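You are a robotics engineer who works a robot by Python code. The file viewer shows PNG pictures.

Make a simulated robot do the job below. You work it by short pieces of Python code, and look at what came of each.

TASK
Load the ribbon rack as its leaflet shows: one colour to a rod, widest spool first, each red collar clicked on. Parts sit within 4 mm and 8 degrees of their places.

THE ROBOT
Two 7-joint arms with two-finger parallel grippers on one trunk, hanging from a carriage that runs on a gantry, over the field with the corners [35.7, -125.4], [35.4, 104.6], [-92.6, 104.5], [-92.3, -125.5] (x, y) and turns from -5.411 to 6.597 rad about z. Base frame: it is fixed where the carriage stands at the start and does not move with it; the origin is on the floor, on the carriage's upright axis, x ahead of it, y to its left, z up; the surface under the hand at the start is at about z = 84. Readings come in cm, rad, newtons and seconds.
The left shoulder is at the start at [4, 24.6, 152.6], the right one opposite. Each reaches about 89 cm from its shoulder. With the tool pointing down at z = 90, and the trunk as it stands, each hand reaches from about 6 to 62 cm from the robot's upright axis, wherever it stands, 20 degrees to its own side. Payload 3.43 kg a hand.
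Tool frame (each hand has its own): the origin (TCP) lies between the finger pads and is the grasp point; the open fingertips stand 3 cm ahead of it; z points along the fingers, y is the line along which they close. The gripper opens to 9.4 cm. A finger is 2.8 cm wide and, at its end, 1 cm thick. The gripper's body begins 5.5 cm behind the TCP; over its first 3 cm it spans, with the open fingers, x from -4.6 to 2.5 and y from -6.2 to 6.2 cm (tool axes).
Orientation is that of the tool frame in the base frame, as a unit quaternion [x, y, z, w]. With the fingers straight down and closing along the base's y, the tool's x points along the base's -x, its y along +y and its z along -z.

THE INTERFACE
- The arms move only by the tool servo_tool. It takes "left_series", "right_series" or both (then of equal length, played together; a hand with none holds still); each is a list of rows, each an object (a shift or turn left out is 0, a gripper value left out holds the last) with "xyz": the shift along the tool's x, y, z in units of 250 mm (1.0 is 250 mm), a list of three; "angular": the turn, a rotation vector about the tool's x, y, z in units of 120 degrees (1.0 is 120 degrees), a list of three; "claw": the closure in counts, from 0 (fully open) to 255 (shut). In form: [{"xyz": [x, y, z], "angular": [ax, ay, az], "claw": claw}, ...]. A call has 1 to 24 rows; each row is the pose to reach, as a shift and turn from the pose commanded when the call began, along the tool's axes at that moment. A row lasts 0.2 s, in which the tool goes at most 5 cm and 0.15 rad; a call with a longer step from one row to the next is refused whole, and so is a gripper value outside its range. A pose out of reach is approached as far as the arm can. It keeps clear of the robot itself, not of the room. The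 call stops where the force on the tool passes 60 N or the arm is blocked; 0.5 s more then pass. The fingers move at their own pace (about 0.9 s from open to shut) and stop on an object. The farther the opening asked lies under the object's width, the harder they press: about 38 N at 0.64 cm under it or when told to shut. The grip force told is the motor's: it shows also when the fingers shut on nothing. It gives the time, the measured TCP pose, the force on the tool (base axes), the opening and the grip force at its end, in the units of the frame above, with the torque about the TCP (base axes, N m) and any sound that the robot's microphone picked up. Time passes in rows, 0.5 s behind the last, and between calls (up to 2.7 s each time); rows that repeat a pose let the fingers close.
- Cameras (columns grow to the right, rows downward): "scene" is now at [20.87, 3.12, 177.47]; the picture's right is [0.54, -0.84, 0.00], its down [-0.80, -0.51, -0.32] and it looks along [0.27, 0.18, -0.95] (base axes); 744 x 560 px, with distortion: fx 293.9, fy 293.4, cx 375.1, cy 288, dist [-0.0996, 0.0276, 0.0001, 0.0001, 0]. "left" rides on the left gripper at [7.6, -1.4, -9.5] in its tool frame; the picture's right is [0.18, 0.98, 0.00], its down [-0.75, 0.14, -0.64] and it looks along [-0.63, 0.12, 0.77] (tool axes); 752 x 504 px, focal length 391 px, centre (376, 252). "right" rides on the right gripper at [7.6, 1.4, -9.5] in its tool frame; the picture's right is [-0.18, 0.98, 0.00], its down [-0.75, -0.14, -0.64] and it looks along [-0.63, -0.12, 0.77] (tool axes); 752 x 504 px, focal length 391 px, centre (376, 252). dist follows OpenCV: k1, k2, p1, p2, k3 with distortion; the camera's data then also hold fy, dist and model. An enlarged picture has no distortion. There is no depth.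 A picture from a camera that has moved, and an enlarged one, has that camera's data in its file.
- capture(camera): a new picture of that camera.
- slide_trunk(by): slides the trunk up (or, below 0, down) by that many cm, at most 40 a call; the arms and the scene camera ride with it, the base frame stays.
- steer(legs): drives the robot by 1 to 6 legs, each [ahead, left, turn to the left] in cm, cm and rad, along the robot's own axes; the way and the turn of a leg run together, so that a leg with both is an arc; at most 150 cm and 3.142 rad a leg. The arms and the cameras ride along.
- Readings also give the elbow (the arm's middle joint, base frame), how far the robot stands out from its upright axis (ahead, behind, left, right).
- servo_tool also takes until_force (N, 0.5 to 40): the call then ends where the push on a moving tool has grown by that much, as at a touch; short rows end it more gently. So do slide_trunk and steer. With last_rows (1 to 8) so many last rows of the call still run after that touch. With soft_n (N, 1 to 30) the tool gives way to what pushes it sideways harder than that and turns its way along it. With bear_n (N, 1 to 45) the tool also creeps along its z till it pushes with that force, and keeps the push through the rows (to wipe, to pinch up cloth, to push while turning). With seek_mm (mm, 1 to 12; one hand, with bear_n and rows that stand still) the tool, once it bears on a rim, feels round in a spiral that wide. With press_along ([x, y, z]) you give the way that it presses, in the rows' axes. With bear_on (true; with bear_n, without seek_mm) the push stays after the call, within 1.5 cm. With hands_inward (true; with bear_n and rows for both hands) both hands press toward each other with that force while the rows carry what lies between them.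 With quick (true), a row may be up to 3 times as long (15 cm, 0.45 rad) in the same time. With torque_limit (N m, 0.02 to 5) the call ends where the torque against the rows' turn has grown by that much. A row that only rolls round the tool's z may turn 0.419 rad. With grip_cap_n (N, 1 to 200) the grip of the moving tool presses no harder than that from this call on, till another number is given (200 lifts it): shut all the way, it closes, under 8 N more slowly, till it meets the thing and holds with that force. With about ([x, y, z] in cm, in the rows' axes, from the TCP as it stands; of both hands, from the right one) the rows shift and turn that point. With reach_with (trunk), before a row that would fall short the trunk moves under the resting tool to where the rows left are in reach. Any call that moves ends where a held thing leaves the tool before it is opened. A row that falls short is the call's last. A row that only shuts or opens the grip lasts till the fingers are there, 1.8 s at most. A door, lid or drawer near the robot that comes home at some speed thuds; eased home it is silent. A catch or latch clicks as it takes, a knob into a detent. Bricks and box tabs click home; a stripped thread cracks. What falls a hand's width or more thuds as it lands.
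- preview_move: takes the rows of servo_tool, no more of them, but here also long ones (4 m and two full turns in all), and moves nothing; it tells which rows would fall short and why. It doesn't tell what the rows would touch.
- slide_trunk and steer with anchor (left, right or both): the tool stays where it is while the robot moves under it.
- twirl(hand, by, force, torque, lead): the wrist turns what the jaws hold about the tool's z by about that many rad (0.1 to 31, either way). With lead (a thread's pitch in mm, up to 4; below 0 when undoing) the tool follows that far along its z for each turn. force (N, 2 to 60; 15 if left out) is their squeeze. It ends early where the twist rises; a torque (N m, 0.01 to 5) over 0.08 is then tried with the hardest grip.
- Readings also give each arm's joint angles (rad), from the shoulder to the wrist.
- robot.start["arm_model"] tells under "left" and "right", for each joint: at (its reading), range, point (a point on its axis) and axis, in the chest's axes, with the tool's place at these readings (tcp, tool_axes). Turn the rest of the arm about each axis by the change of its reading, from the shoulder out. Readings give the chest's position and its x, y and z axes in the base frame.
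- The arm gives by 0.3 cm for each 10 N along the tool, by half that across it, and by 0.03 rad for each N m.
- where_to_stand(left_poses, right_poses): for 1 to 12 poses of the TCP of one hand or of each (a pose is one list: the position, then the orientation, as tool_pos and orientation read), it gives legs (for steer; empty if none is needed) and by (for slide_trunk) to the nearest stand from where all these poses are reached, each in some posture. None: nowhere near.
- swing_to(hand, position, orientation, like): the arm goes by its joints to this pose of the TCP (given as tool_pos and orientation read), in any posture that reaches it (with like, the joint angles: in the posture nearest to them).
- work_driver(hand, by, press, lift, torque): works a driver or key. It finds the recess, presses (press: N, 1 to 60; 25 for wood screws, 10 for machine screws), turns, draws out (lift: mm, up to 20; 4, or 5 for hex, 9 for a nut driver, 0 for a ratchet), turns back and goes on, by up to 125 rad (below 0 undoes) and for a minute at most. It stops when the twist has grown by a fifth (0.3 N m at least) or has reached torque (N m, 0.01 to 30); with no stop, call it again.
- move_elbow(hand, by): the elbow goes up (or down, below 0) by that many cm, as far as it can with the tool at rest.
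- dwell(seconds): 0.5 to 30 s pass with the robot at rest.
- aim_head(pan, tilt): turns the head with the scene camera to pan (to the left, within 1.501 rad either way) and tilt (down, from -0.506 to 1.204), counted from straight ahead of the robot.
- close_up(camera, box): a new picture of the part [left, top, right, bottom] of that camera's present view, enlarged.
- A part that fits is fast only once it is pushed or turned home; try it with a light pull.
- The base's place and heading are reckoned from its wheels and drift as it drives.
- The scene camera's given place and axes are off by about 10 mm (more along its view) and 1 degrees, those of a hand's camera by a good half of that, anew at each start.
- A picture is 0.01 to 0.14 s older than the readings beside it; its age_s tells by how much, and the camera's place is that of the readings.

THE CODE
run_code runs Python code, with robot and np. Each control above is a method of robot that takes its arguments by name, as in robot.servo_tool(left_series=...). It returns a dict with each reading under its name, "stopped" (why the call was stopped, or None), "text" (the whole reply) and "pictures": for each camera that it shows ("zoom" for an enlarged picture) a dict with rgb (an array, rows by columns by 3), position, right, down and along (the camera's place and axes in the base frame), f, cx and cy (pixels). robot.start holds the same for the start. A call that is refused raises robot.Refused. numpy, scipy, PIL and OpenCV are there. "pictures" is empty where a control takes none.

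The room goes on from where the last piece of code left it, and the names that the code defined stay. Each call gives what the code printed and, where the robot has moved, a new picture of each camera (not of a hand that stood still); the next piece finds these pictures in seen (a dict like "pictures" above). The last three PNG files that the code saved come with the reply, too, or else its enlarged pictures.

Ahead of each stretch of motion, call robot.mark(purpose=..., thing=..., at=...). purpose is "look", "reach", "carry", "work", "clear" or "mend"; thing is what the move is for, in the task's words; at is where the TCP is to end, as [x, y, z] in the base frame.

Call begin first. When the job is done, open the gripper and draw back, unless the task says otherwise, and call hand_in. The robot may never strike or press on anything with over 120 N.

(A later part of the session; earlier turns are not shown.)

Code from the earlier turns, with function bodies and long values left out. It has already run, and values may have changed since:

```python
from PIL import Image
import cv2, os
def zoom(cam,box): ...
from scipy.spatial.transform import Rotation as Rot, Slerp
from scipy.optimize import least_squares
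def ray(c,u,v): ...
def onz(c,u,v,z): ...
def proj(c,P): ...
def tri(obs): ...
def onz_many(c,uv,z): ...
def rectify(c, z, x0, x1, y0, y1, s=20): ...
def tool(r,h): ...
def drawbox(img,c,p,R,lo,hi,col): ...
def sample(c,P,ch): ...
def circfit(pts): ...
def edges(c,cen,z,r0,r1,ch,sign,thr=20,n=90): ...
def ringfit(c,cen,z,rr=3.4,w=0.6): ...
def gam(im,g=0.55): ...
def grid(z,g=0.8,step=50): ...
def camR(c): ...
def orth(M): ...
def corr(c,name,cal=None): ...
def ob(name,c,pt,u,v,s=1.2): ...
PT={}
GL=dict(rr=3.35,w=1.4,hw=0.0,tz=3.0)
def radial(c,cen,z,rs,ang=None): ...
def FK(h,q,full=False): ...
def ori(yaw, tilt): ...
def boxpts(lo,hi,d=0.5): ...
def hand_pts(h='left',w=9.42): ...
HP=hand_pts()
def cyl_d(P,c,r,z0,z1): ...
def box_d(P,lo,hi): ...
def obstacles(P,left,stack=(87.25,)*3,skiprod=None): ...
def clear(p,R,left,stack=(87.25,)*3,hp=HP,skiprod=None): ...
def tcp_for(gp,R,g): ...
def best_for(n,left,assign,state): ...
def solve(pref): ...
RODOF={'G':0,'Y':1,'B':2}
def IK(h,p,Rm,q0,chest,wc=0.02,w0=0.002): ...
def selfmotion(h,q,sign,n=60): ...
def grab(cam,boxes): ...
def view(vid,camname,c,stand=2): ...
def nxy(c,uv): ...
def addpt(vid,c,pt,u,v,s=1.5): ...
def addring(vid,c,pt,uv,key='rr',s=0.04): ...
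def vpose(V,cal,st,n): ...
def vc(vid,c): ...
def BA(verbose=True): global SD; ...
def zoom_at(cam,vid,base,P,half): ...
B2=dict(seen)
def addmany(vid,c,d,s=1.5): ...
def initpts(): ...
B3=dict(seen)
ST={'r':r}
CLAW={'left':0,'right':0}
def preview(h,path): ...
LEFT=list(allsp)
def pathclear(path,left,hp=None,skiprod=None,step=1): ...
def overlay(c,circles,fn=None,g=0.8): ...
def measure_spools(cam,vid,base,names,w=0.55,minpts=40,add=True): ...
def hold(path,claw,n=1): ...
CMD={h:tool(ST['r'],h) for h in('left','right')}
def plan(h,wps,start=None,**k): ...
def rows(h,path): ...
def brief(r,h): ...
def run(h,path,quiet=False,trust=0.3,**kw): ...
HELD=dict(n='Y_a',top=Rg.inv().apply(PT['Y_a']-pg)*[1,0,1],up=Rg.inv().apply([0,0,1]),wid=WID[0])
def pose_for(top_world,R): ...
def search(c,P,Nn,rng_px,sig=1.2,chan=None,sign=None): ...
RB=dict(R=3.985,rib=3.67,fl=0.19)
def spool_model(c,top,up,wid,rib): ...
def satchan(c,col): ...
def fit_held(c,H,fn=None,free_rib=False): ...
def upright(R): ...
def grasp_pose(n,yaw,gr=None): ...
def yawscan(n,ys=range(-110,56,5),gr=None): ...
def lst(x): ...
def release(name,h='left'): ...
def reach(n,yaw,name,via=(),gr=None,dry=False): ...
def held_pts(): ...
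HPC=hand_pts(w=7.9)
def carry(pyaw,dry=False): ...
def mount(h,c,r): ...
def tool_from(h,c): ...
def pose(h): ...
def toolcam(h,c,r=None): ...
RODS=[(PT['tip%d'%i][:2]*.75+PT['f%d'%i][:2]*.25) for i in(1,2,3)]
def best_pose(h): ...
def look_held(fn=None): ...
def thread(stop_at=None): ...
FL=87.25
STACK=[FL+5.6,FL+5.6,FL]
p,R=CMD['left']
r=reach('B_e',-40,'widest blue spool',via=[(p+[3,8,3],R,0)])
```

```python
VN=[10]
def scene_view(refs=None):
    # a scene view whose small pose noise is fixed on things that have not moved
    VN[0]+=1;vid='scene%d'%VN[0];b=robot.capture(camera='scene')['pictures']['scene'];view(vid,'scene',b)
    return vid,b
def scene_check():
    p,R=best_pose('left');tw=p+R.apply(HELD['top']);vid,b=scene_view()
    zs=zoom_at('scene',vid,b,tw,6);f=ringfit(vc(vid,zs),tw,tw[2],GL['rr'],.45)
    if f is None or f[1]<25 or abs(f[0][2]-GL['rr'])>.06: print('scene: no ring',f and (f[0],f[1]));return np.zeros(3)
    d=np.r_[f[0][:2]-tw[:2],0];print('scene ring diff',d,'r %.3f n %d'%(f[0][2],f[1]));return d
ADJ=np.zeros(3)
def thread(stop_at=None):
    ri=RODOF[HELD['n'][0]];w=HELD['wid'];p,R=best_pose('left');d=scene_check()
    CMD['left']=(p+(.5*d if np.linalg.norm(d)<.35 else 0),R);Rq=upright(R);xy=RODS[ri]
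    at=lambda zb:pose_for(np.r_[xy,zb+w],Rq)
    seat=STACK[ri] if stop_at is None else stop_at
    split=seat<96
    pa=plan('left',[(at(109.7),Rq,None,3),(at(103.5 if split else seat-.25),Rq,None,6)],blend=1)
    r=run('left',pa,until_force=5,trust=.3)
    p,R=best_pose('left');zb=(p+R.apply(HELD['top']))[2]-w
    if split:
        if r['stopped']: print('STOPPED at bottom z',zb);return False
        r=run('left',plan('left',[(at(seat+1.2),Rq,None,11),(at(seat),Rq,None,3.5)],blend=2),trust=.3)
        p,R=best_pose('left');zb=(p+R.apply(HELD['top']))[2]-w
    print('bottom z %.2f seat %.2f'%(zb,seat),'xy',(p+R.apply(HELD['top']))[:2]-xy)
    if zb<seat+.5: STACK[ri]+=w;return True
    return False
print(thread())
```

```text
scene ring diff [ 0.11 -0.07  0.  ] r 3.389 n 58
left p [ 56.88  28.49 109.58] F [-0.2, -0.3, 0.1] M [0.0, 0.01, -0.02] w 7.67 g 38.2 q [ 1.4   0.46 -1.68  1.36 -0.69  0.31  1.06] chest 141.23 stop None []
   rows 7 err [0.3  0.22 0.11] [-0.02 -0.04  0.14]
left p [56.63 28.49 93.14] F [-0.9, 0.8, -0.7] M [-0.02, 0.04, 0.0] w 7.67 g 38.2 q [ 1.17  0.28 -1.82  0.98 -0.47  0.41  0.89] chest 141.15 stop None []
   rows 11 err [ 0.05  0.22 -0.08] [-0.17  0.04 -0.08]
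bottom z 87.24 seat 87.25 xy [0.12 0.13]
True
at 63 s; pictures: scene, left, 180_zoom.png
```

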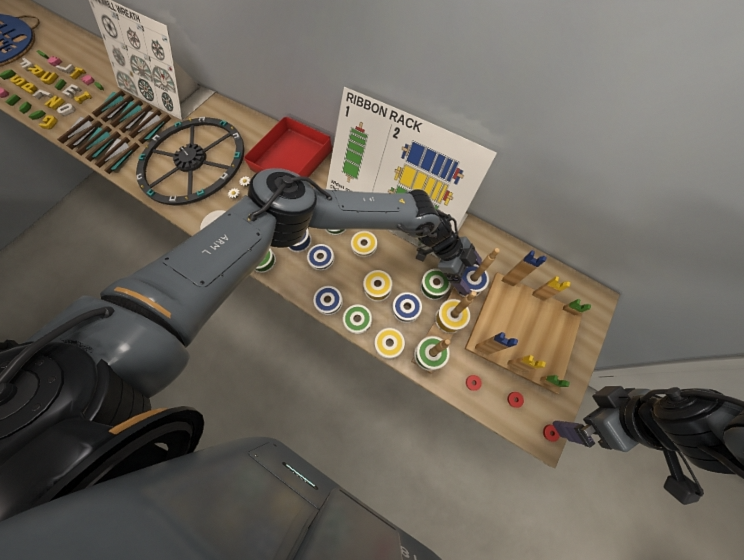

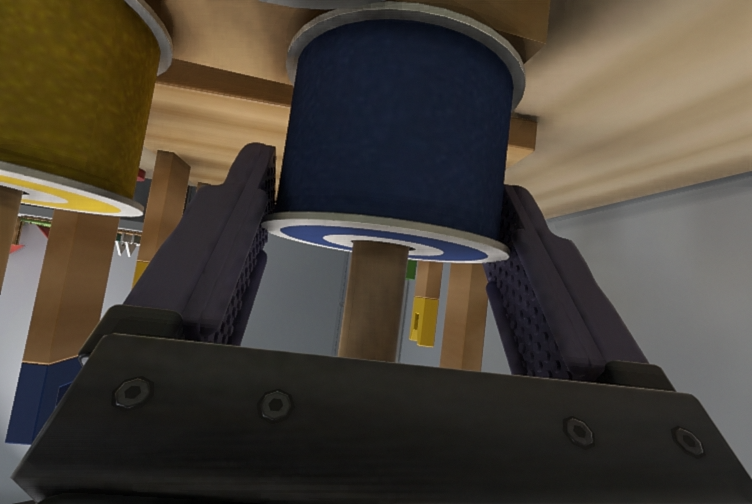

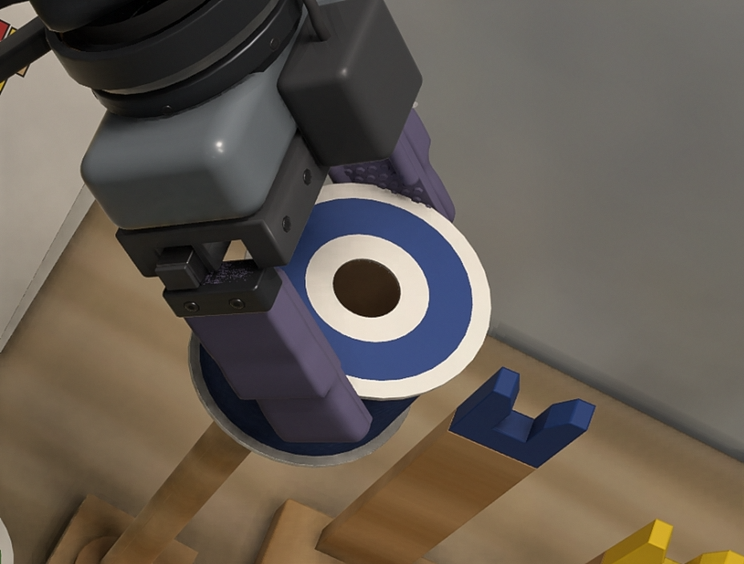

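```python
def run(h,path,quiet=False,trust=0.2,**kw):
    while path:
        n=len(path) if len(path)<=24 else int(np.ceil(len(path)/np.ceil(len(path)/24)))
        part,path=path[:n],path[n:];p0=CMD[h][0]
        r=robot.servo_tool(**{h+'_series':rows(h,part)},**kw);ST['r']=r;CLAW[h]=int(round(part[-1][2]))
        p,R=tool(r,h);pt,Rt=part[-1][:2]
        if r['stopped']:
            pts=[p0]+[x[0] for x in part];Rs=[CMD[h][1]]+[x[1] for x in part];best=None
            for a,b,Rb in zip(pts[:-1],pts[1:],Rs[1:]):
                s=np.clip((p-a)@(b-a)/max((b-a)@(b-a),1e-9),0,1);q=a+s*(b-a)
                if best is None or np.linalg.norm(q-p)<best[0]: best=(np.linalg.norm(q-p),q,Rb)
            _,pt,Rt=best
        e=p-pt;er=(R*Rt.inv()).as_rotvec()
        k=1 if (np.linalg.norm(e)>.7 or 'bear_n' in kw or 'soft_n' in kw) else (0 if path else min(trust,.25))
        CMD[h]=(pt+k*e,Rot.from_rotvec(k*er)*Rt)
        if not quiet or r['stopped']: brief(r,h);print('   rows',len(part),'err',e,np.degrees(er))
        if r['stopped']: break
    return r
def brief(r,h):
    p,R=tool(r,h)
    extra=[l for l in r['text'].split('\n') if not any(l.startswith(k) for k in('time_s','left_','right_','trunk','robot x','stands','chest','head','left joints','right joints','stopped in'))]
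    print(h,'p',p,'F',r[h+'_contact_force'],'M',r[h+'_moment'],'w',r[h+'_width'],'g',r[h+'_grasp_force'],'q',np.round(r[h+'_joint angles'],2),'stop',(r['stopped'] or '')[:75],extra)
def thread(stop_at=None):
    ri=RODOF[HELD['n'][0]];w=HELD['wid'];p,R=best_pose('left');d=scene_check()
    p=p+(.5*d if np.linalg.norm(d)<.35 else 0);pc,Rc=CMD['left'];print('meas-cmd',p-pc)
    CMD['left']=(pc+.4*(p-pc),Rot.concatenate([R,Rc]).mean());Rq=upright(CMD['left'][1]);xy=RODS[ri]
    at=lambda zb:pose_for(np.r_[xy,zb+w],Rq)
    seat=STACK[ri] if stop_at is None else stop_at
    split=seat<96
    pa=plan('left',[(at(109.7),Rq,None,3),(at(103.5 if split else seat-.25),Rq,None,6)],blend=1)
    r=run('left',pa,until_force=5)
    p,R=best_pose('left');zb=(p+R.apply(HELD['top']))[2]-w
    if split:
        if r['stopped']: print('STOPPED at bottom z',zb);return False
        r=run('left',plan('left',[(at(seat+1.2),Rq,None,11),(at(seat),Rq,None,3.5)],blend=2))
        p,R=best_pose('left');zb=(p+R.apply(HELD['top']))[2]-w
    print('bottom z %.2f seat %.2f'%(zb,seat),'xy',(p+R.apply(HELD['top']))[:2]-xy)
    if zb<seat+.5: STACK[ri]+=w;return True
    return False
release('widest blue spool')
yawscan('Y_c',range(-100,-29,10))
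r=reach('Y_c',-70,'second yellow spool')
assert r['stopped'] is None and 7.5<r['left_width']<8.05
if carry(-78): look_held('a.png')
```

```text
Y_c -100:1.3f -90:1.3f -80:1.3f -70:1.6f -60:1.5c -50:1.4c -40:0.7f -30:0.4f
rows 13 clear (1.6, 'finger', 'G_b', 11) (0.7, 'finger', 'Y_c', 9)
left p [42.9  49.75 88.92] F [-0.4, -0.1, 0.2] M [0.01, 0.01, 0.03] w 7.81 g 37.6 q [ 0.95  0.97 -1.82  1.6  -0.21  0.17  0.83] stop  []
   rows 15 err [ 0.07 -0.1   0.14] [ 0.11 -0.13  0.07]
rows 16 clear (2.0, 'cam', 'B_a', 0) (1.2, 'spool', 'rod1', 14)
down (0.7, 'body', 'rod1', 2)
left p [ 45.03  28.21 115.2 ] F [-0.2, -0.5, -1.2] M [-0.04, 0.03, 0.04] w 7.81 g 38.3 q [ 1.41  0.68 -1.61  1.97 -0.71 -0.07  1.4 ] stop  []
   rows 16 err [ 0.03  0.19 -0.  ] [ 0.1  -0.17  0.36]
held [-0.24  0.    1.12] d [0.07 0.   0.1 ] tilt deg [ 0.   -0.04] wid 4.38 rib 3.640 n [21, 21, 28] med res 0.09
top world [ 45.25  27.24 114.56] up [-0. -0.  1.] rod [45.2 27.1]
at 72 s; pictures: scene, left, a.png
```

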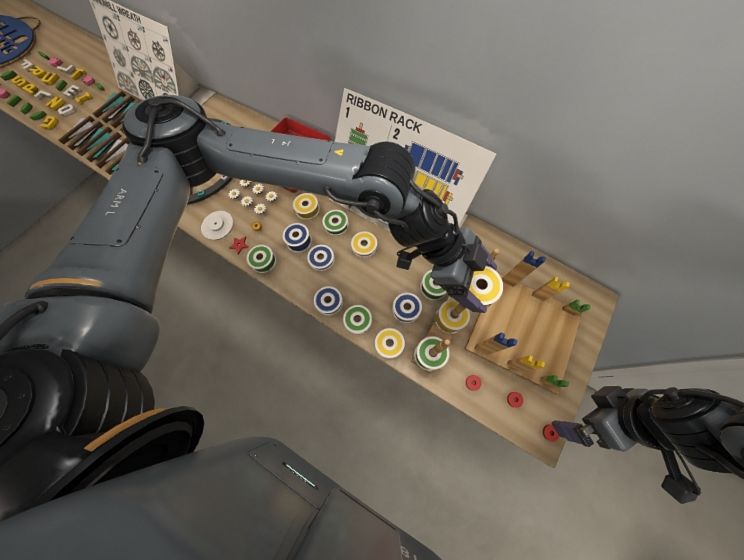

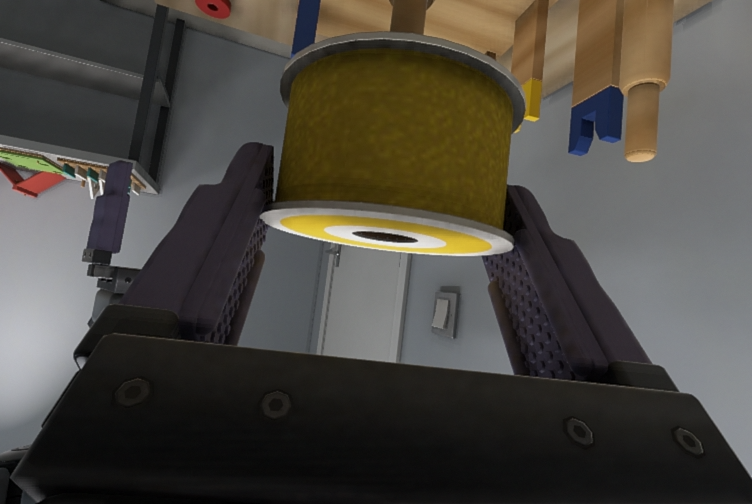

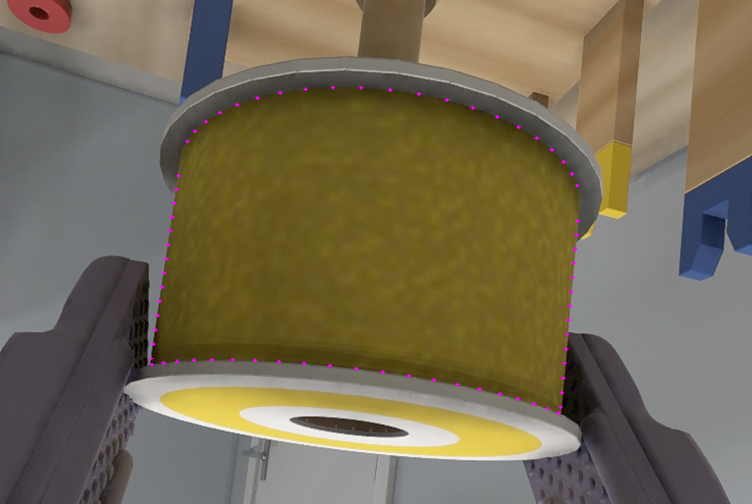

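```python
ok=thread()
if ok:
    release('second yellow spool')
    for n in('G_e','B_b','B_d'): yawscan(n,range(-120,51,10))
```

```text
scene ring diff [0.04 0.02 0.  ] r 3.427 n 49
meas-cmd [ 0.05  0.11 -0.02]
left p [ 45.23  27.84 108.64] F [-0.8, -0.6, -0.2] M [0.0, -0.04, 0.0] w 7.81 g 38.1 q [ 1.3   0.65 -1.67  1.88 -0.61 -0.1   1.27] stop  []
   rows 7 err [ 0.24 -0.2   0.12] [ 0.08 -0.06  0.04]
left p [45.09 27.91 97.96] F [0.1, -0.1, -0.3] M [-0.01, 0.03, 0.03] w 7.81 g 37.3 q [ 1.15  0.58 -1.77  1.69 -0.42 -0.09  1.08] stop  []
   rows 9 err [ 0.1  -0.13  0.09] [ 0.08 -0.06  0.04]
bottom z 92.94 seat 92.85 xy [ 0.21 -0.06]
G_e -120:-0.5f -110:0.2f -100:0.3f -90:0.1f -80:0.5f -70:0.9f -60:0.6f -50:0.1f -40:-0.2f -30:-0.5f -20:-0.7f -10:-1.1f 0:-2.1b 10:-3.5b 20:-3.3b 30:-3.7b 40:-3.4b 50:-3.4b
B_b -120:1.0c -110:1.0c -100:1.0c -90:1.0c -80:1.0c -70:1.0c -60:1.0c -50:0.8c -40:0.6c -30:0.6c -20:0.2f -10:0.1f 0:0.1f 10:0.5f 20:1.0f 30:1.5f 40:1.9f 50:2.0f
B_d -120:0.2f -110:0.4f -100:0.5f -90:0.6f -80:0.8f -70:0.5f -60:0.5f -50:0.8f -40:1.1c -30:1.1c -20:0.7c -10:0.4c 0:0.4c 10:-0.1b 20:-0.5b 30:-1.8c 40:-3.9c 50:-3.9c
at 80 s; pictures: scene, left, 196_zoom.png
```

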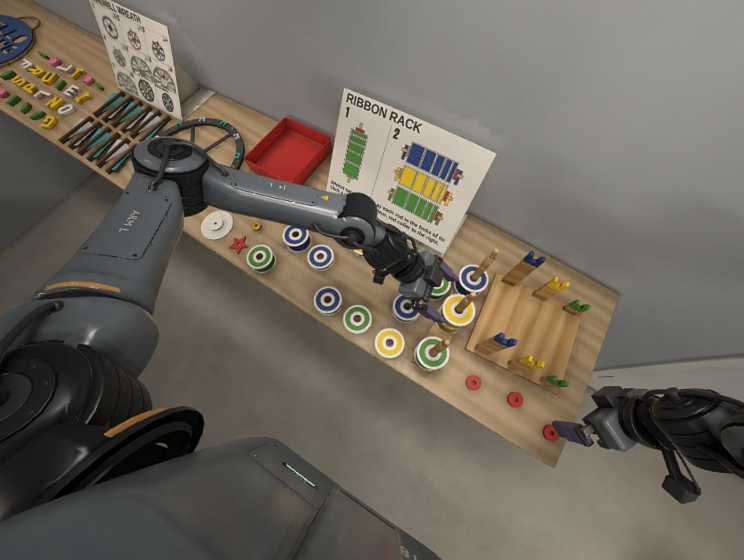

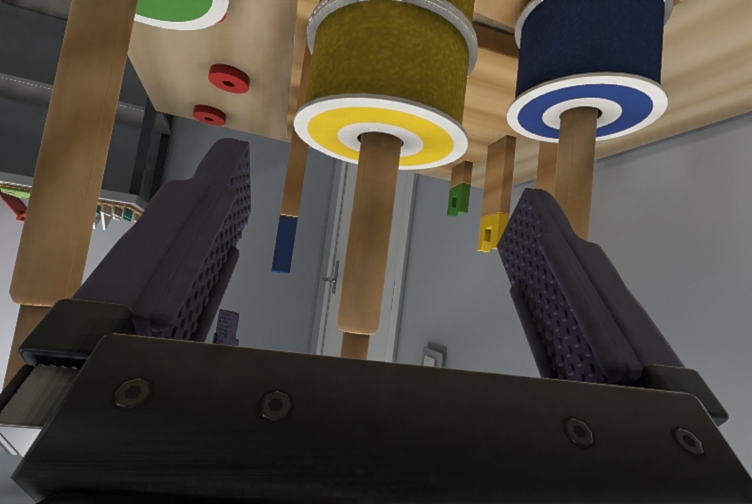

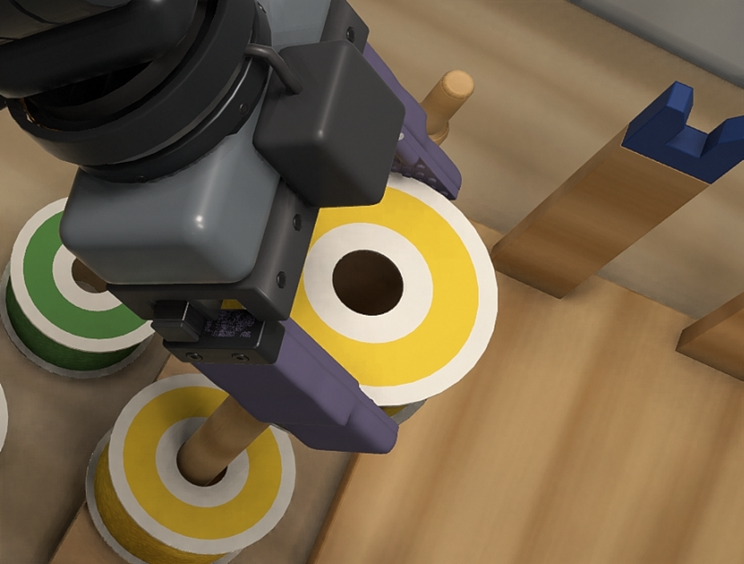

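```python
def carry(pyaw,dry=False):
    n=HELD['n'];ri=RODOF[n[0]];pg,Rg=CMD['left'];tilt=np.degrees(np.arccos(-Rg.apply([0,0,1])[2]));tilt=45 if tilt>20 else 0
    Rp=upright(ori(pyaw,tilt));ov=pose_for(np.r_[RODS[ri],110.45+HELD['wid']],Rp)
    d=(pg-ov)*[1,1,0];L=np.linalg.norm(d);d/=L
    for lift,back in((6,10),(10,11),(14,12),(18,13),(22,15)):
        via=ov+d*min(L,back)+[0,0,1.4]
        pa=plan('left',[(pg+[0,0,lift],Rg,None,15),(via,Slerp([0,1],Rot.concatenate([Rg,Rp]))(.85),None),(ov+[0,0,.4]+d*1.2,Rp,None,14),(ov,Rp,None,6)],v=21,w=.68)
        c1=pathclear(pa,LEFT,hp=HPC);c2=pathclear(pa,LEFT,hp={'spool':held_pts()});c0=pathclear(pa[:1],LEFT,hp={'spool':held_pts()})
        if c1[0]>.75 and c2[0]>=min(1.15,c0[0]-.1): break
    print('lift',lift,'rows',len(pa),'clear',c1,c2)
    seat=pose_for(np.r_[RODS[ri],STACK[ri]+HELD['wid']],Rp)
    down=[(ov+(seat-ov)*s,Rp,0) for s in(.33,.66,1)]
    print('down',pathclear(down,LEFT,hp=HP,skiprod=ri))
    pv=robot.preview_move(left_series=rows('left',pa[1::2]+down))['text']
    if dry or 'every row is in reach' not in pv: print(pv);return False
    assert c1[0]>.5 and c2[0]>.6
    robot.mark(purpose='carry',thing=HELD['name'],at=lst(seat))
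    r=run('left',pa);assert r['stopped'] is None
    return True
p,R=CMD['left'];g,Rg=grasp_pose('G_e',-70)
print(clear(g,Rg,[m for m in LEFT if m!='G_e'],STACK))
r=reach('G_e',-70,'second green spool',via=[(p+[2,6,-1],R,0)])
assert r['stopped'] is None and 7.5<r['left_width']<8.05
if carry(-70): look_held()
```

```text
[(0.9, 'finger', 'stack1'), (3.5, 'body', 'B_d'), (4.0, 'cam', 'B_d'), (10.2, 'wrist', 'B_d')]
rows 11 clear (0.9, 'finger', 'stack1', 9) (0.7, 'finger', 'G_e', 7)
left p [51.91 36.2  88.88] F [-0.4, 1.0, -0.2] M [-0.04, 0.01, 0.03] w 7.69 g 37.6 q [ 1.02  0.56 -1.79  1.3  -0.28  0.13  0.98] stop  []
   rows 13 err [-0.06  0.02  0.09] [-0.02  0.16 -0.23]
lift 14 rows 17 clear (1.4, 'finger', 'B_d', 0) (0.9, 'spool', 'stand', 0)
down (0.8, 'body', 'rod0', 2)
left p [ 33.53  28.1  115.24] F [0.3, 0.6, 0.4] M [0.0, 0.02, 0.0] w 7.69 g 37.4 q [ 1.39  0.74 -1.65  2.38 -0.72 -0.45  1.69] stop  []
   rows 17 err [ 0.14 -0.04 -0.06] [ 0.08  0.   -0.05]
held [-0.36 -0.02  1.11] d [ 0.09 -0.02  0.01] tilt deg [0.08 0.06] wid 4.36 rib 3.640 n [21, 21, 27] med res 0.09
top world [ 33.88  27.28 114.73] up [-0. -0.  1.] rod [33.77 27.11]
at 87 s; pictures: scene, left, 206_zoom.png
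```

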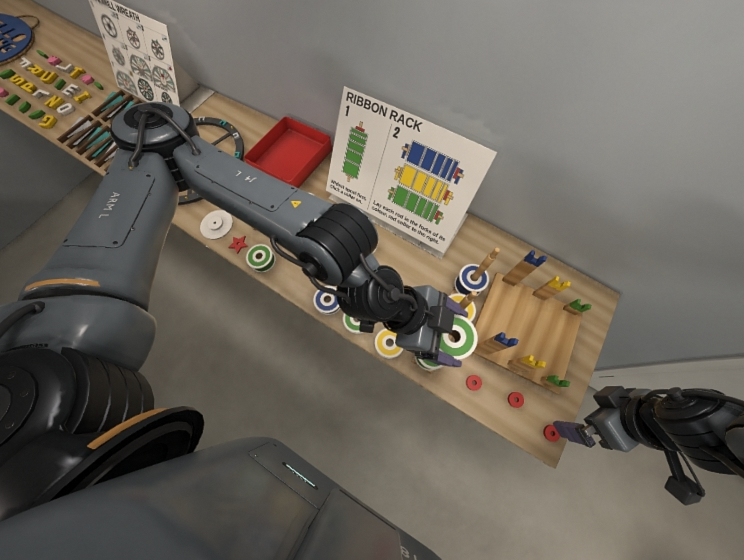

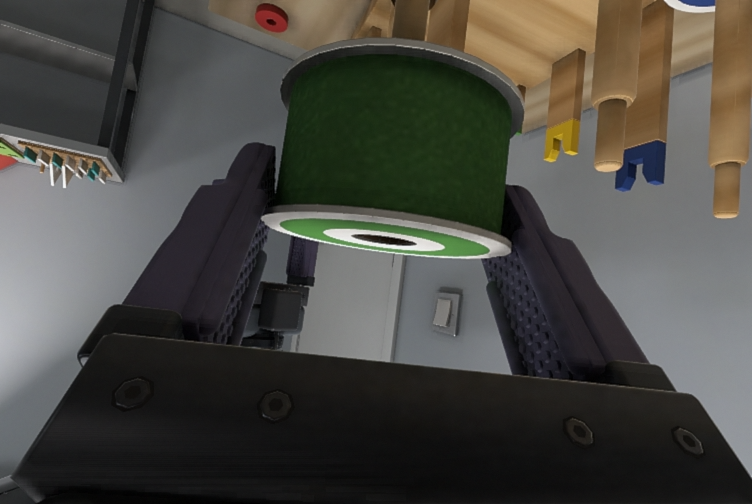

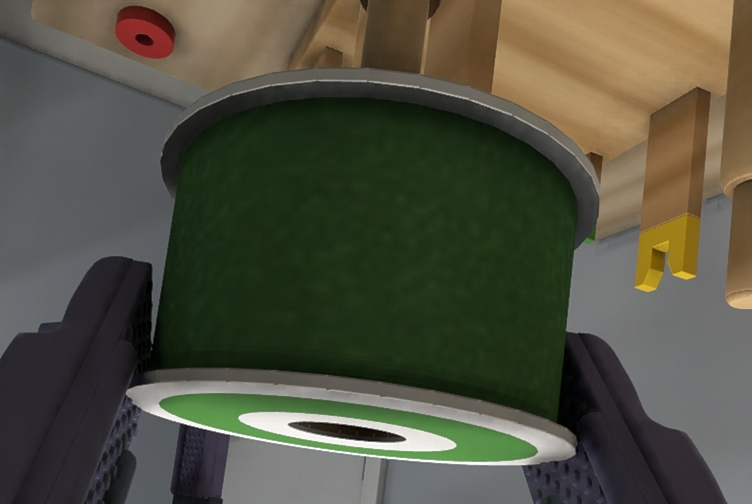

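```python
ok=thread()
if ok: release('second green spool')
cA=vc('left2',B2['left']);cB=vc('left3',B3['left']);cS=vc('scene3',B3['scene'])
print('daisy',tri([(cA,489,122),(cB,517,170)]),tri([(cA,472,167),(cB,493,219)]),tri([(cA,538,132),(cB,576,179)]))
print('nut',tri([(cA,481,68),(cB,510,105)]))
print('tray rim',tri([(cA,422,197),(cB,429,249)]),tri([(cA,422,197),(cS,292,191)]), onz(cS,292,191,88),onz(cS,246,156,88))
print('disc',tri([(cA,621,24),(cB,693,52)]),'star',onz(cS,239,244,85))
zz=zoom('scene',[200,130,340,270]);Image.fromarray(zz['rgb']).save('a.png')
```

```text
scene ring diff [-0.15 -0.14  0.  ] r 3.381 n 53
meas-cmd [ 0.06  0.06 -0.03]
left p [ 33.29  28.08 108.38] F [-0.3, -0.7, -0.6] M [-0.03, 0.02, -0.01] w 7.69 g 37.8 q [ 1.21  0.75 -1.73  2.27 -0.53 -0.52  1.41] stop  []
   rows 8 err [-0.14 -0.01 -0.05] [ 0.19 -0.08 -0.06]
left p [33.49 27.9  97.82] F [0.5, 0.9, 0.2] M [-0.03, 0.01, -0.01] w 7.69 g 37.9 q [ 1.01  0.7  -1.84  2.04 -0.25 -0.47  1.09] stop  []
   rows 9 err [ 0.06 -0.19  0.04] [ 0.15 -0.05  0.03]
bottom z 92.86 seat 92.85 xy [-0.01 -0.15]
daisy (array([45.06, 95.54, 86.95]), [0.03, 0.03]) (array([51.28, 95.92, 85.87]), [0.03, 0.03]) (array([ 45.72, 102.35,  85.32]), [0.01, 0.01])
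nut (array([39.97, 92.97, 85.94]), [0.01, 0.01])
tray rim (array([57.88, 91.26, 83.85]), [0.14, 0.14]) (array([56.45, 90.81, 86.08]), [0.06, 0.06]) [55.49 89.38 88.  ] [ 58.96 113.13  88.  ]
disc (array([ 33.6 , 105.22,  85.98]), [0.02, 0.02]) star [32.16 93.54 85.  ]
at 94 s; pictures: scene, left, a.png
```

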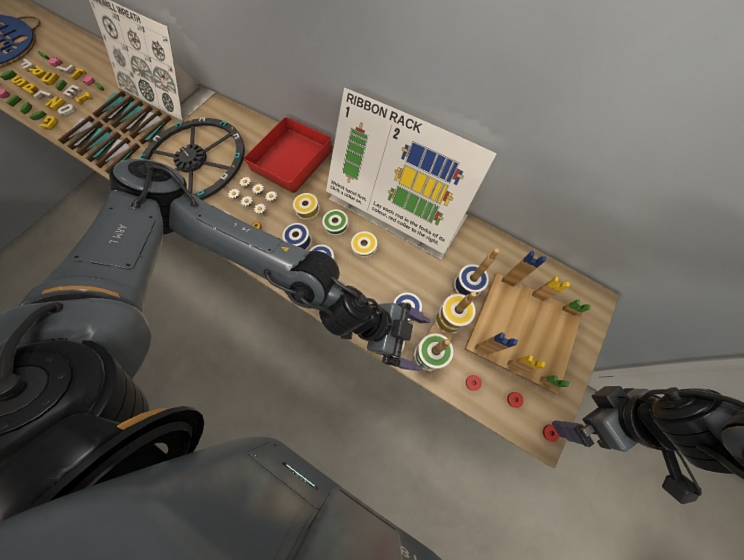

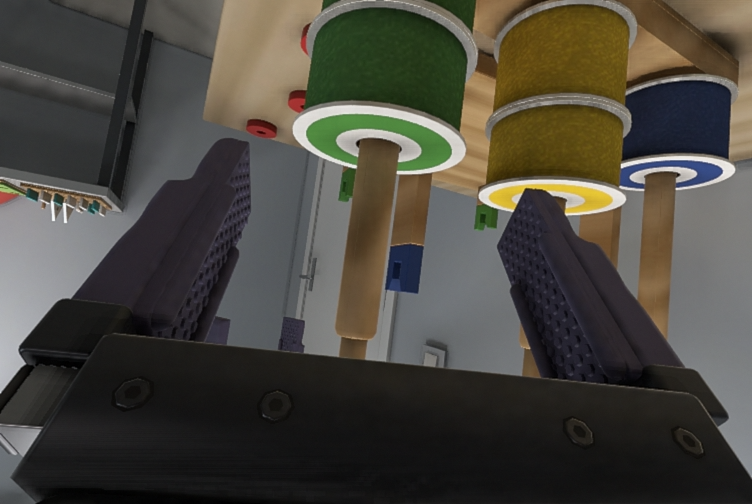

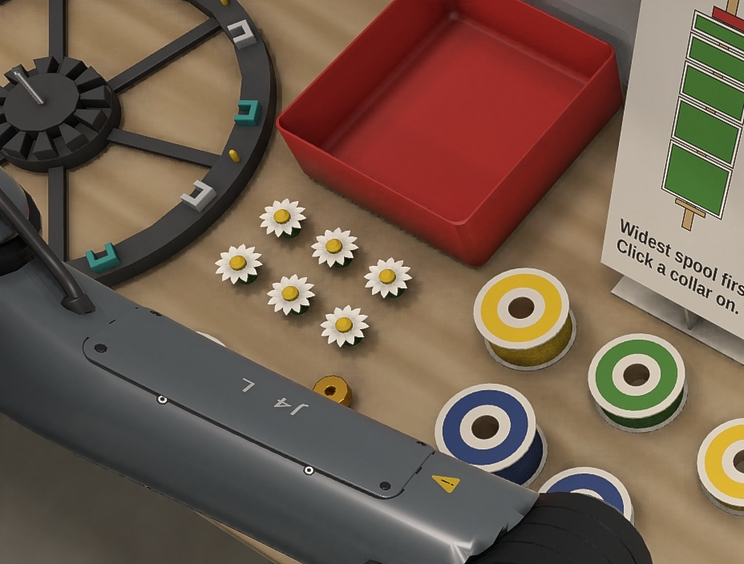

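```python
c=vc('scene3',zz);print('tray base',onz(c,476,266,84),[onz(c,465,224,z) for z in(88,90,92)])
def obstacles(P,left,stack=(87.25,)*3,skiprod=None):
    d={}
    for n in left: d[n]=cyl_d(P,PT[n],4.0,80,PT[n][2]).min()
    for i,r in enumerate(RODS):
        if stack[i] is None: continue
        d['rod%d'%i]=min(cyl_d(P,r,.9,80,106.2).min(),cyl_d(P,r,.6,80,109.25).min())
        if stack[i]>88 and i!=skiprod: d['stack%d'%i]=cyl_d(P,r,4,80,stack[i]).min()
    d['stand']=box_d(P,[30.3,24,80],[60.3,30.3,87]).min()
    Q=P-[61.2,59,88]; n=np.array([-.86,0,.51]);t=np.array([.51,0,.86])
    d['leaf']=box_d(np.c_[Q@n,Q[:,1],Q@t],[-10,-21.5,-1],[0,21.5,31]).min()
    d['tray']=box_d(P,[57.2,90.3,80],[80,115,91]).min()
    d['bits']=min(box_d(P,[43,93.3,80],[54,112,86.7]).min(),cyl_d(P,np.array([40,93.]),1.7,80,86.1).min(),cyl_d(P,np.array([32.2,93.5]),3.7,80,85.2).min(),cyl_d(P,np.array([33.6,105.]),5.5,80,86.2).min())
    d['fork']=min(box_d(P,[42,13.5,80],[43.7,17.7,103.7]).min(),box_d(P,[63.8,15.4,80],[65.5,19.5,103.7]).min())
    return d
for n in('B_b','Y_d','G_a'): yawscan(n,range(-120,51,10))
yawscan('Y_d',range(-120,51,10),gr=(0,1.5,0))
```

```text
tray base [57.15 91.39 84.  ] [array([58.2 , 91.99, 88.  ]), array([57.19, 90.46, 90.  ]), array([56.18, 88.94, 92.  ])]
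B_b -120:1.8c -110:1.6c -100:1.5c -90:1.4f -80:1.4f -70:1.7f -60:1.2c -50:0.8c -40:0.6c -30:0.6c -20:0.2f -10:0.1f 0:0.1f 10:0.5f 20:1.0f 30:1.5f 40:1.9f 50:2.0f
Y_d -120:-4.0c -110:-2.7c -100:-0.2c -90:-0.2b -80:-0.7b -70:-0.7b -60:-0.2f -50:0.3c -40:0.6c -30:0.6f -20:0.9f -10:0.4c 0:-1.0c 10:-1.3c 20:-1.4c 30:-1.4c 40:-0.6c 50:1.0f
G_a -120:1.1c -110:1.4c -100:1.1c -90:1.1c -80:1.8c -70:2.4c -60:2.9f -50:2.2f -40:1.5f -30:1.2f -20:0.8f -10:0.5f 0:0.5f 10:0.5f 20:0.8f 30:1.2f 40:1.8f 50:2.5f
Y_d -120:1.2f -110:1.2f -100:1.1f -90:1.5f -80:1.5f -70:1.7f -60:1.7f -50:1.5f -40:1.2f -30:1.2f -20:1.3f -10:1.1f 0:1.5f 10:1.7f 20:1.7f 30:2.1f 40:1.6f 50:1.1f
at 94 s; pictures: none, as the robot has not moved
```

```python
r=reach('B_b',-72,'second blue spool')
assert r['stopped'] is None and 7.5<r['left_width']<8.05
if carry(-87): look_held()
```

```text
rows 20 clear (1.7, 'finger', 'Y_d', 18) (0.7, 'finger', 'B_b', 16)
left p [42.92 79.2  88.48] F [-0.5, -1.1, 0.7] M [0.0, 0.03, -0.01] w 7.64 g 38.7 q [ 0.94  1.08 -1.85  0.92 -0.33  0.95  0.53] stop  []
   rows 22 err [-0.16 -0.13 -0.31] [-0.22  0.14  0.06]
lift 6 rows 21 clear (2.1, 'cam', 'bits', 0) (1.3, 'spool', 'rod2', 19)
down (0.7, 'body', 'rod2', 2)
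left p [ 56.51  28.27 114.9 ] F [0.1, -0.1, -0.8] M [0.01, -0.03, 0.0] w 7.63 g 37.7 q [ 1.48  0.48 -1.66  1.43 -0.74  0.36  1.11] stop  []
   rows 21 err [-0.12  0.2  -0.  ] [-0.27  0.07  0.22]
held [-0.64  0.01  0.83] d [0.02 0.01 0.09] tilt deg [-0.67  0.72] wid 4.40 rib 3.640 n [2, 7, 18] med res 0.13
top world [ 56.57  27.22 114.79] up [ 0.01 -0.01  1.  ] rod [56.69 27.08]
at 103 s; pictures: scene, left, 223_zoom.png
```

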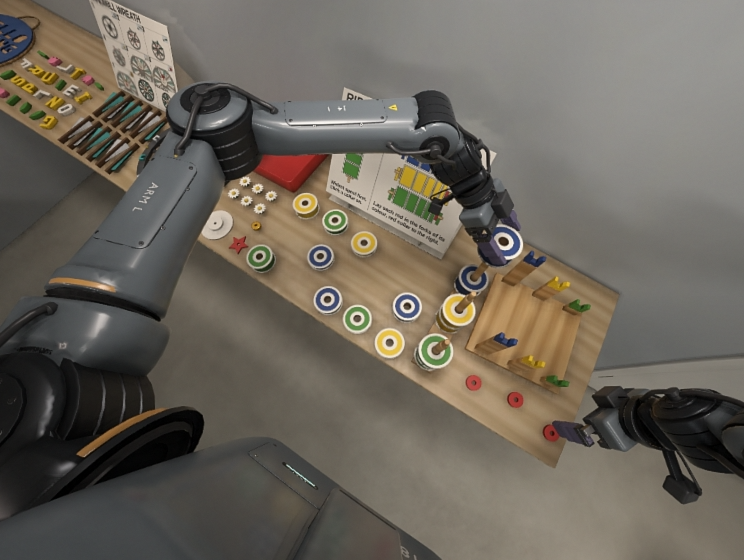

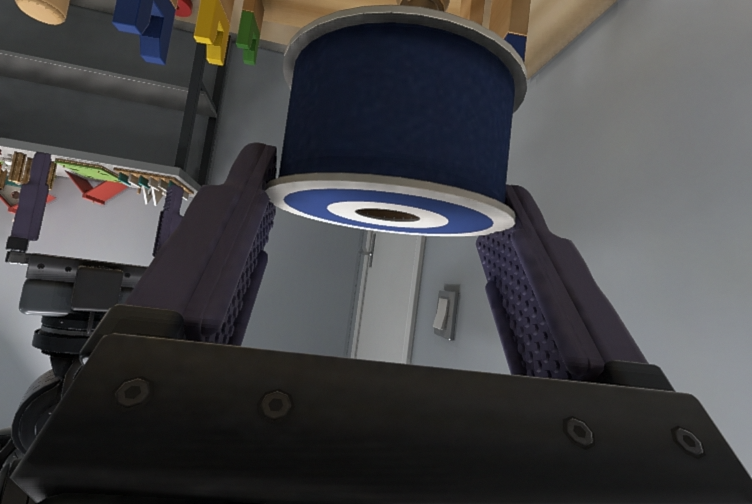

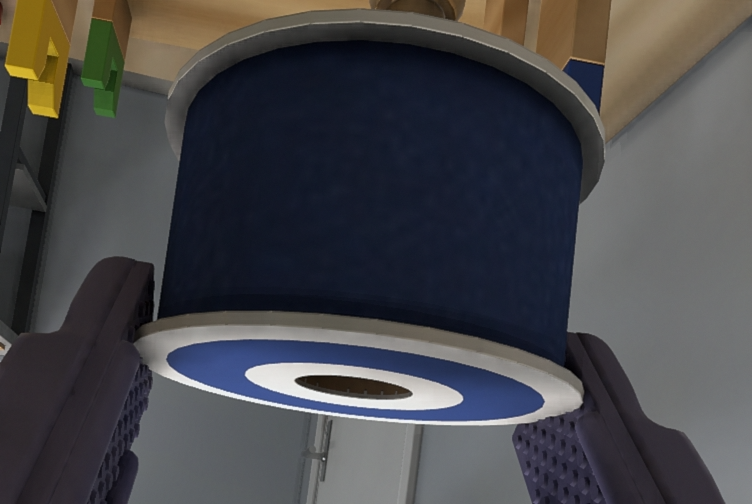

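```python
def fit_held(c,H,fn=None,free_rib=False):
    top0,up0=np.array(H['top']),np.array(H['up']);ch=satchan(c,H['n'][0]);best=None
    un=lambda x:(top0+x[:3],Rot.from_rotvec(x[3]*np.cross([0,1,0],up0)+x[4]*np.array([0,1,0])).apply(up0),H['wid']+x[5],RB['rib']+x[6])
    for dz in(0,-.5,-1,.5):
        x=np.zeros(7);x[:3]=up0*dz
        for rg in(14,7,3):
            P,N,K=spool_model(c,*un(x));q,n,b,ok=search(c,P,N,rg*c['f']/391,chan=ch,sign=-1);ok&=b>1.5
            f=lambda x:np.r_[(((proj(c,spool_model(c,*un(x))[0])-q)*n).sum(1)*391/c['f'])[ok],x[5]/.01,x[6]/.002,x[1]/.1]
            x=least_squares(f,x,loss='cauchy',f_scale=.5).x
        score=(np.abs(f(x)[:-3])<.5).sum()
        if best is None or score>best[0]: best=(score,x)
        if score>=60: break
    score,x=best;top,up,wid,rib=un(x)
    if fn:
        im=gam(c['rgb'],.7).copy()
        for u,v in proj(c,spool_model(c,*un(x))[0]): cv2.circle(im,(int(u*8),int(v*8)),10,(255,0,255),-1,cv2.LINE_AA,3)
        Image.fromarray(im).save(fn)
    print('held',top,'d',x[:3],'tilt deg',np.degrees(x[3:5]),'good',score);HELD['score']=score
    return top,up,wid,rib
look_held('a.png');scene_check()
```

```text
held [ 0.25 -0.    1.67] d [ 0.89 -0.01  0.85] tilt deg [ 0.15 -0.39] good 68
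top world [ 56.55  27.23 113.56] up [ 0.01 -0.    1.  ] rod [56.69 27.08]
scene ring diff [-0.13  0.01  0.  ] r 3.371 n 52
at 103 s; pictures: a.png
```

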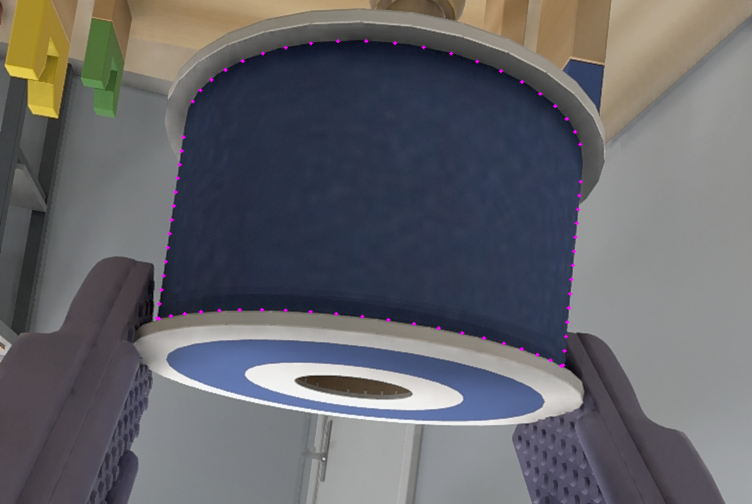

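```python
def thread(stop_at=None):
    ri=RODOF[HELD['n'][0]];w=HELD['wid'];assert HELD['score']>=45
    p,R=best_pose('left');d=scene_check();z0=(p+R.apply(HELD['top']))[2]-w
    p=p+(.5*d if np.linalg.norm(d)<.35 else 0);pc,Rc=CMD['left'];print('meas-cmd',p-pc)
    CMD['left']=(pc+.4*(p-pc),Rot.concatenate([R,Rc]).mean());Rq=upright(CMD['left'][1]);xy=RODS[ri]
    at=lambda zb:pose_for(np.r_[xy,zb+w],Rq)
    seat=STACK[ri] if stop_at is None else stop_at
    split=seat<96
    pa=plan('left',[(at(min(109.7,z0-.6)),Rq,None,3),(at(103.5 if split else seat-.25),Rq,None,6)],blend=1)
    r=run('left',pa,until_force=5)
    if split:
        if r['stopped']: p,R=best_pose('left');print('STOPPED at bottom z',(p+R.apply(HELD['top']))[2]-w);return False
        t0=HELD['top'].copy();look_held()
        if HELD['score']<45: HELD['top']=t0
        else: HELD['top']=t0+HELD['up']*((HELD['top']-t0)@HELD['up'])
        r=run('left',plan('left',[(at(seat+1.2),Rq,None,11),(at(seat),Rq,None,3.5)],blend=2))
    p,R=best_pose('left');zb=(p+R.apply(HELD['top']))[2]-w
    print('bottom z %.2f seat %.2f'%(zb,seat),'xy',(p+R.apply(HELD['top']))[:2]-xy)
    if zb<seat+.5: STACK[ri]+=w;return True
    return False
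ok=thread();print(ok)
```

```text
scene ring diff [-0.14  0.02  0.  ] r 3.371 n 52
meas-cmd [-0.17  0.15  0.01]
left p [ 56.53  28.2  109.08] F [-1.5, 0.4, -1.2] M [-0.02, 0.01, 0.02] w 7.63 g 38.4 q [ 1.41  0.45 -1.72  1.36 -0.65  0.34  1.05] stop  []
   rows 7 err [-0.09  0.1  -0.17] [-0.13 -0.08  0.14]
held [0.25 0.   1.64] d [ 0.01  0.   -0.04] tilt deg [ 0.03 -0.2 ] good 60
top world [ 56.72  27.23 107.78] up [-0.  0.  1.] rod [56.69 27.08]
left p [56.79 28.15 98.5 ] F [0.7, 0.1, -0.4] M [-0.02, 0.0, 0.0] w 7.63 g 37.5 q [ 1.24  0.34 -1.78  1.12 -0.53  0.38  0.91] stop  []
   rows 9 err [ 0.17  0.05 -0.08] [-0.13 -0.08  0.14]
bottom z 92.81 seat 92.85 xy [0.24 0.05]
True
at 108 s; pictures: scene, left, 234_zoom.png, 236_zoom.png
```

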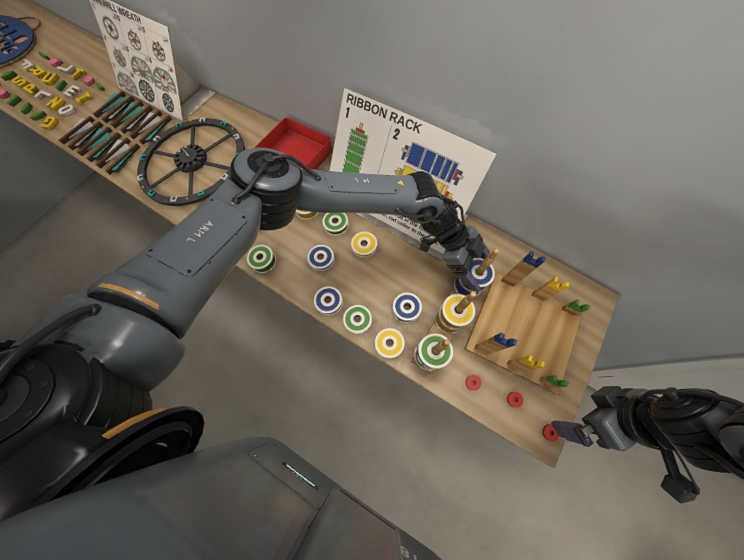

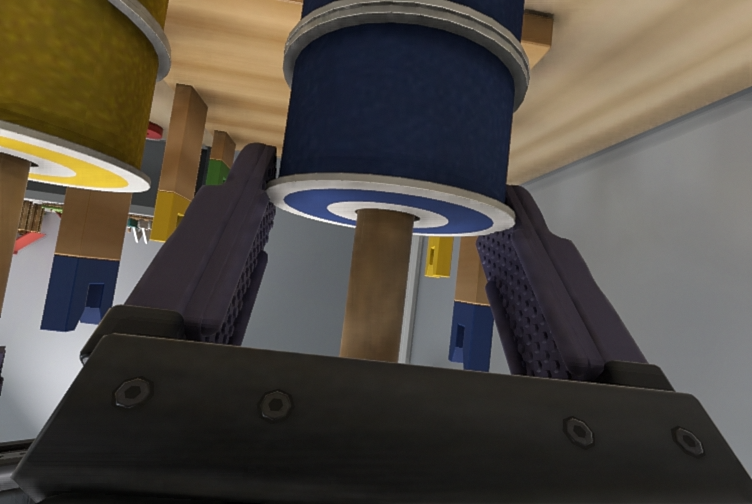

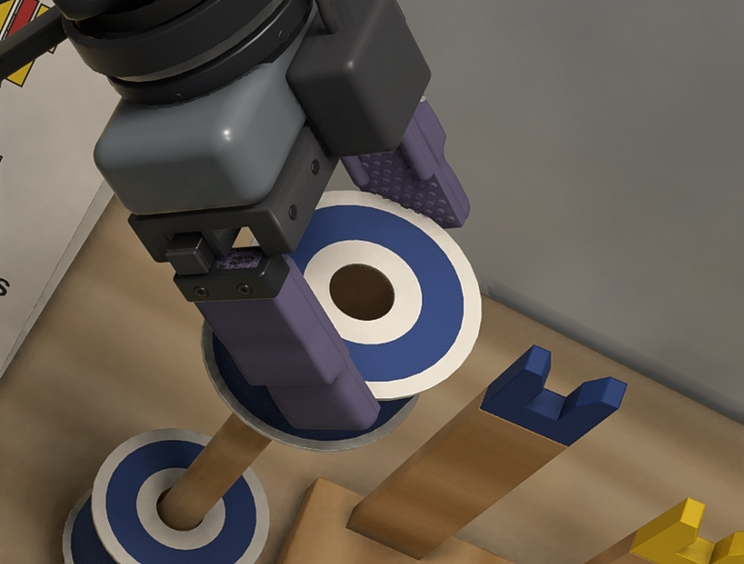

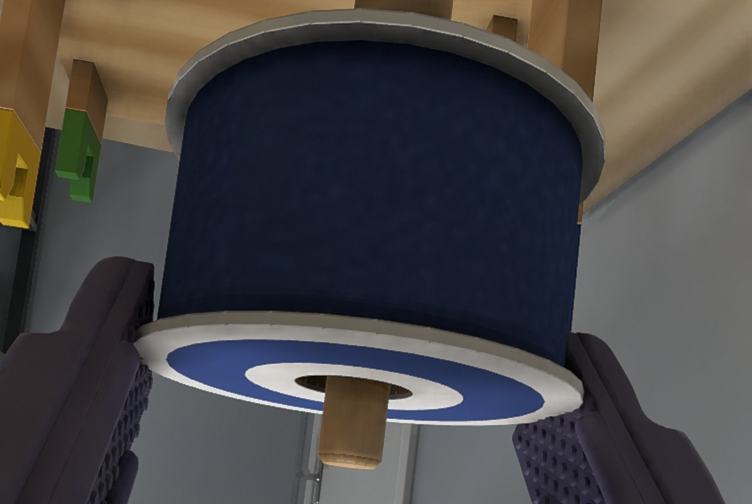

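```python
release('second blue spool')
for n in('B_d','Y_d','G_a'): yawscan(n,range(-110,51,10))
```

```text
B_d -110:1.1f -100:1.0f -90:1.3f -80:0.8f -70:0.5f -60:0.5f -50:0.8f -40:1.1c -30:1.1c -20:0.7c -10:0.4c 0:0.4c 10:-0.1b 20:-0.5b 30:-2.5b 40:-4.0c 50:-3.9c
Y_d -110:-2.7c -100:-0.2c -90:-0.2b -80:-0.7b -70:-0.7b -60:-0.2f -50:0.3c -40:0.6c -30:1.2c -20:1.2f -10:1.6f 0:1.5f 10:1.1f 20:0.8f 30:1.0f 40:1.2f 50:1.0f
G_a -110:1.4c -100:1.1c -90:1.1c -80:1.8c -70:2.4c -60:2.9f -50:2.2f -40:1.5f -30:1.2f -20:0.8f -10:0.5f 0:0.5f 10:0.5f 20:0.8f 30:1.2f 40:1.8f 50:2.5f
at 110 s; pictures: scene, left
```

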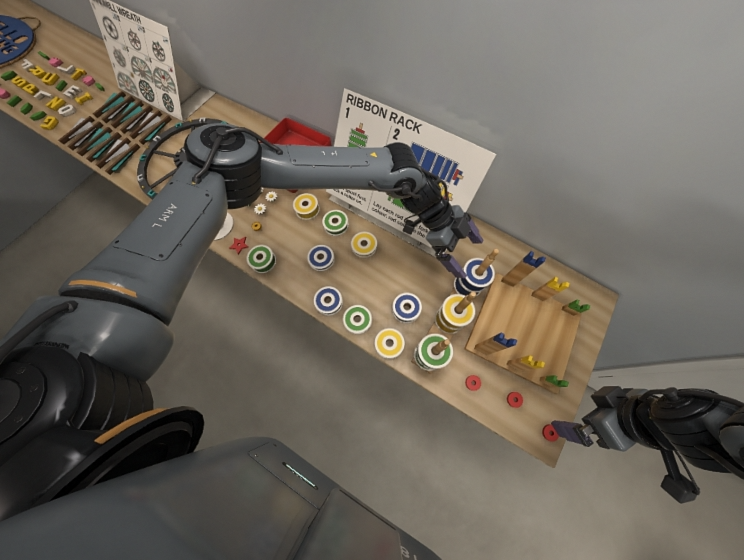

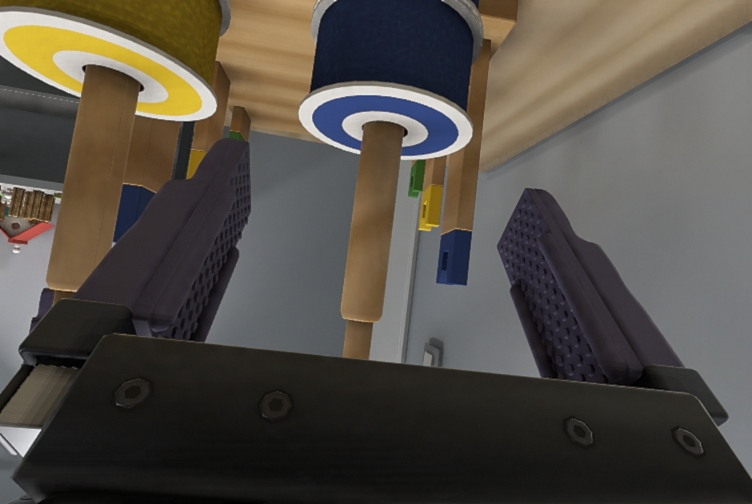

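```python
HOVER=111.1
def carry(pyaw,dry=False):
    n=HELD['n'];ri=RODOF[n[0]];pg,Rg=CMD['left'];tilt=np.degrees(np.arccos(-Rg.apply([0,0,1])[2]));tilt=45 if tilt>20 else 0
    Rp=upright(ori(pyaw,tilt));ov=pose_for(np.r_[RODS[ri],HOVER+HELD['wid']],Rp)
    d=(pg-ov)*[1,1,0];L=np.linalg.norm(d);d/=L
    for lift,back in((6,10),(10,11),(14,12),(18,13),(22,15)):
        via=ov+d*min(L,back)+[0,0,1.0]
        pa=plan('left',[(pg+[0,0,1.5],Rg,None,6),(pg+[0,0,lift],Rg,None,15),(via,Slerp([0,1],Rot.concatenate([Rg,Rp]))(.85),None),(ov+[0,0,.2]+d*1.2,Rp,None,14),(ov,Rp,None,6)],v=21,w=.68)
        c1=pathclear(pa,LEFT,hp=HPC);c2=pathclear(pa,LEFT,hp={'spool':held_pts()});c0=pathclear(pa[:1],LEFT,hp={'spool':held_pts()})
        if c1[0]>.75 and c2[0]>=min(1.7,c0[0]-.1): break
    print('lift',lift,'rows',len(pa),'clear',c1,c2)
    seat=pose_for(np.r_[RODS[ri],STACK[ri]+HELD['wid']],Rp)
    down=[(ov+(seat-ov)*s,Rp,0) for s in(.33,.66,1)]
    print('down',pathclear(down,LEFT,hp=HP,skiprod=ri))
    pv=robot.preview_move(left_series=rows('left',pa[1::2]+down))['text']
    if dry or 'every row is in reach' not in pv: print(pv);return False
    assert c1[0]>.5 and c2[0]>.6
    robot.mark(purpose='carry',thing=HELD['name'],at=lst(seat))
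    r=run('left',pa);assert r['stopped'] is None
    return True
p,R=CMD['left']
r=reach('B_d',-90,'third blue spool',via=[(p+[-5,8,-1],R,0)])
assert r['stopped'] is None and 7.5<r['left_width']<8.05
look_held()
if HELD['score']>=40 and carry(-85): look_held('a.png')
```

```text
rows 13 clear (1.3, 'finger', 'Y_b', 10) (0.7, 'finger', 'B_d', 9)
left p [42.34 39.66 87.8 ] F [1.3, -0.6, 0.1] M [0.02, 0.01, -0.02] w 7.88 g 38.0 q [ 1.04  0.7  -1.88  1.46 -0.36  0.28  0.7 ] stop  []
   rows 15 err [ 0.13 -0.01  0.02] [0.07 0.21 0.09]
held [-0.38 -0.01  1.19] d [ 0.09 -0.01  0.17] tilt deg [0.13 0.11] good 65
top world [42.27 38.58 87.27] up [-0. -0.  1.] rod [56.69 27.08]
lift 6 rows 16 clear (2.1, 'finger', 'Y_b', 0) (1.9, 'spool', 'rod2', 14)
down (1.2, 'body', 'rod2', 2)
left p [ 56.59  28.17 115.02] F [-0.1, 0.5, -0.4] M [-0.02, 0.0, 0.03] w 7.88 g 37.9 q [ 1.49  0.48 -1.66  1.44 -0.74  0.33  1.14] stop  []
   rows 16 err [-0.01 -0.02 -0.05] [ 0.01  0.1  -0.35]
held [-0.34 -0.01  1.08] d [ 0.04 -0.   -0.11] tilt deg [ 0.06 -0.3 ] good 60
top world [ 56.72  27.2  114.52] up [-0.  0.  1.] rod [56.69 27.08]
at 117 s; pictures: scene, left, a.png
```

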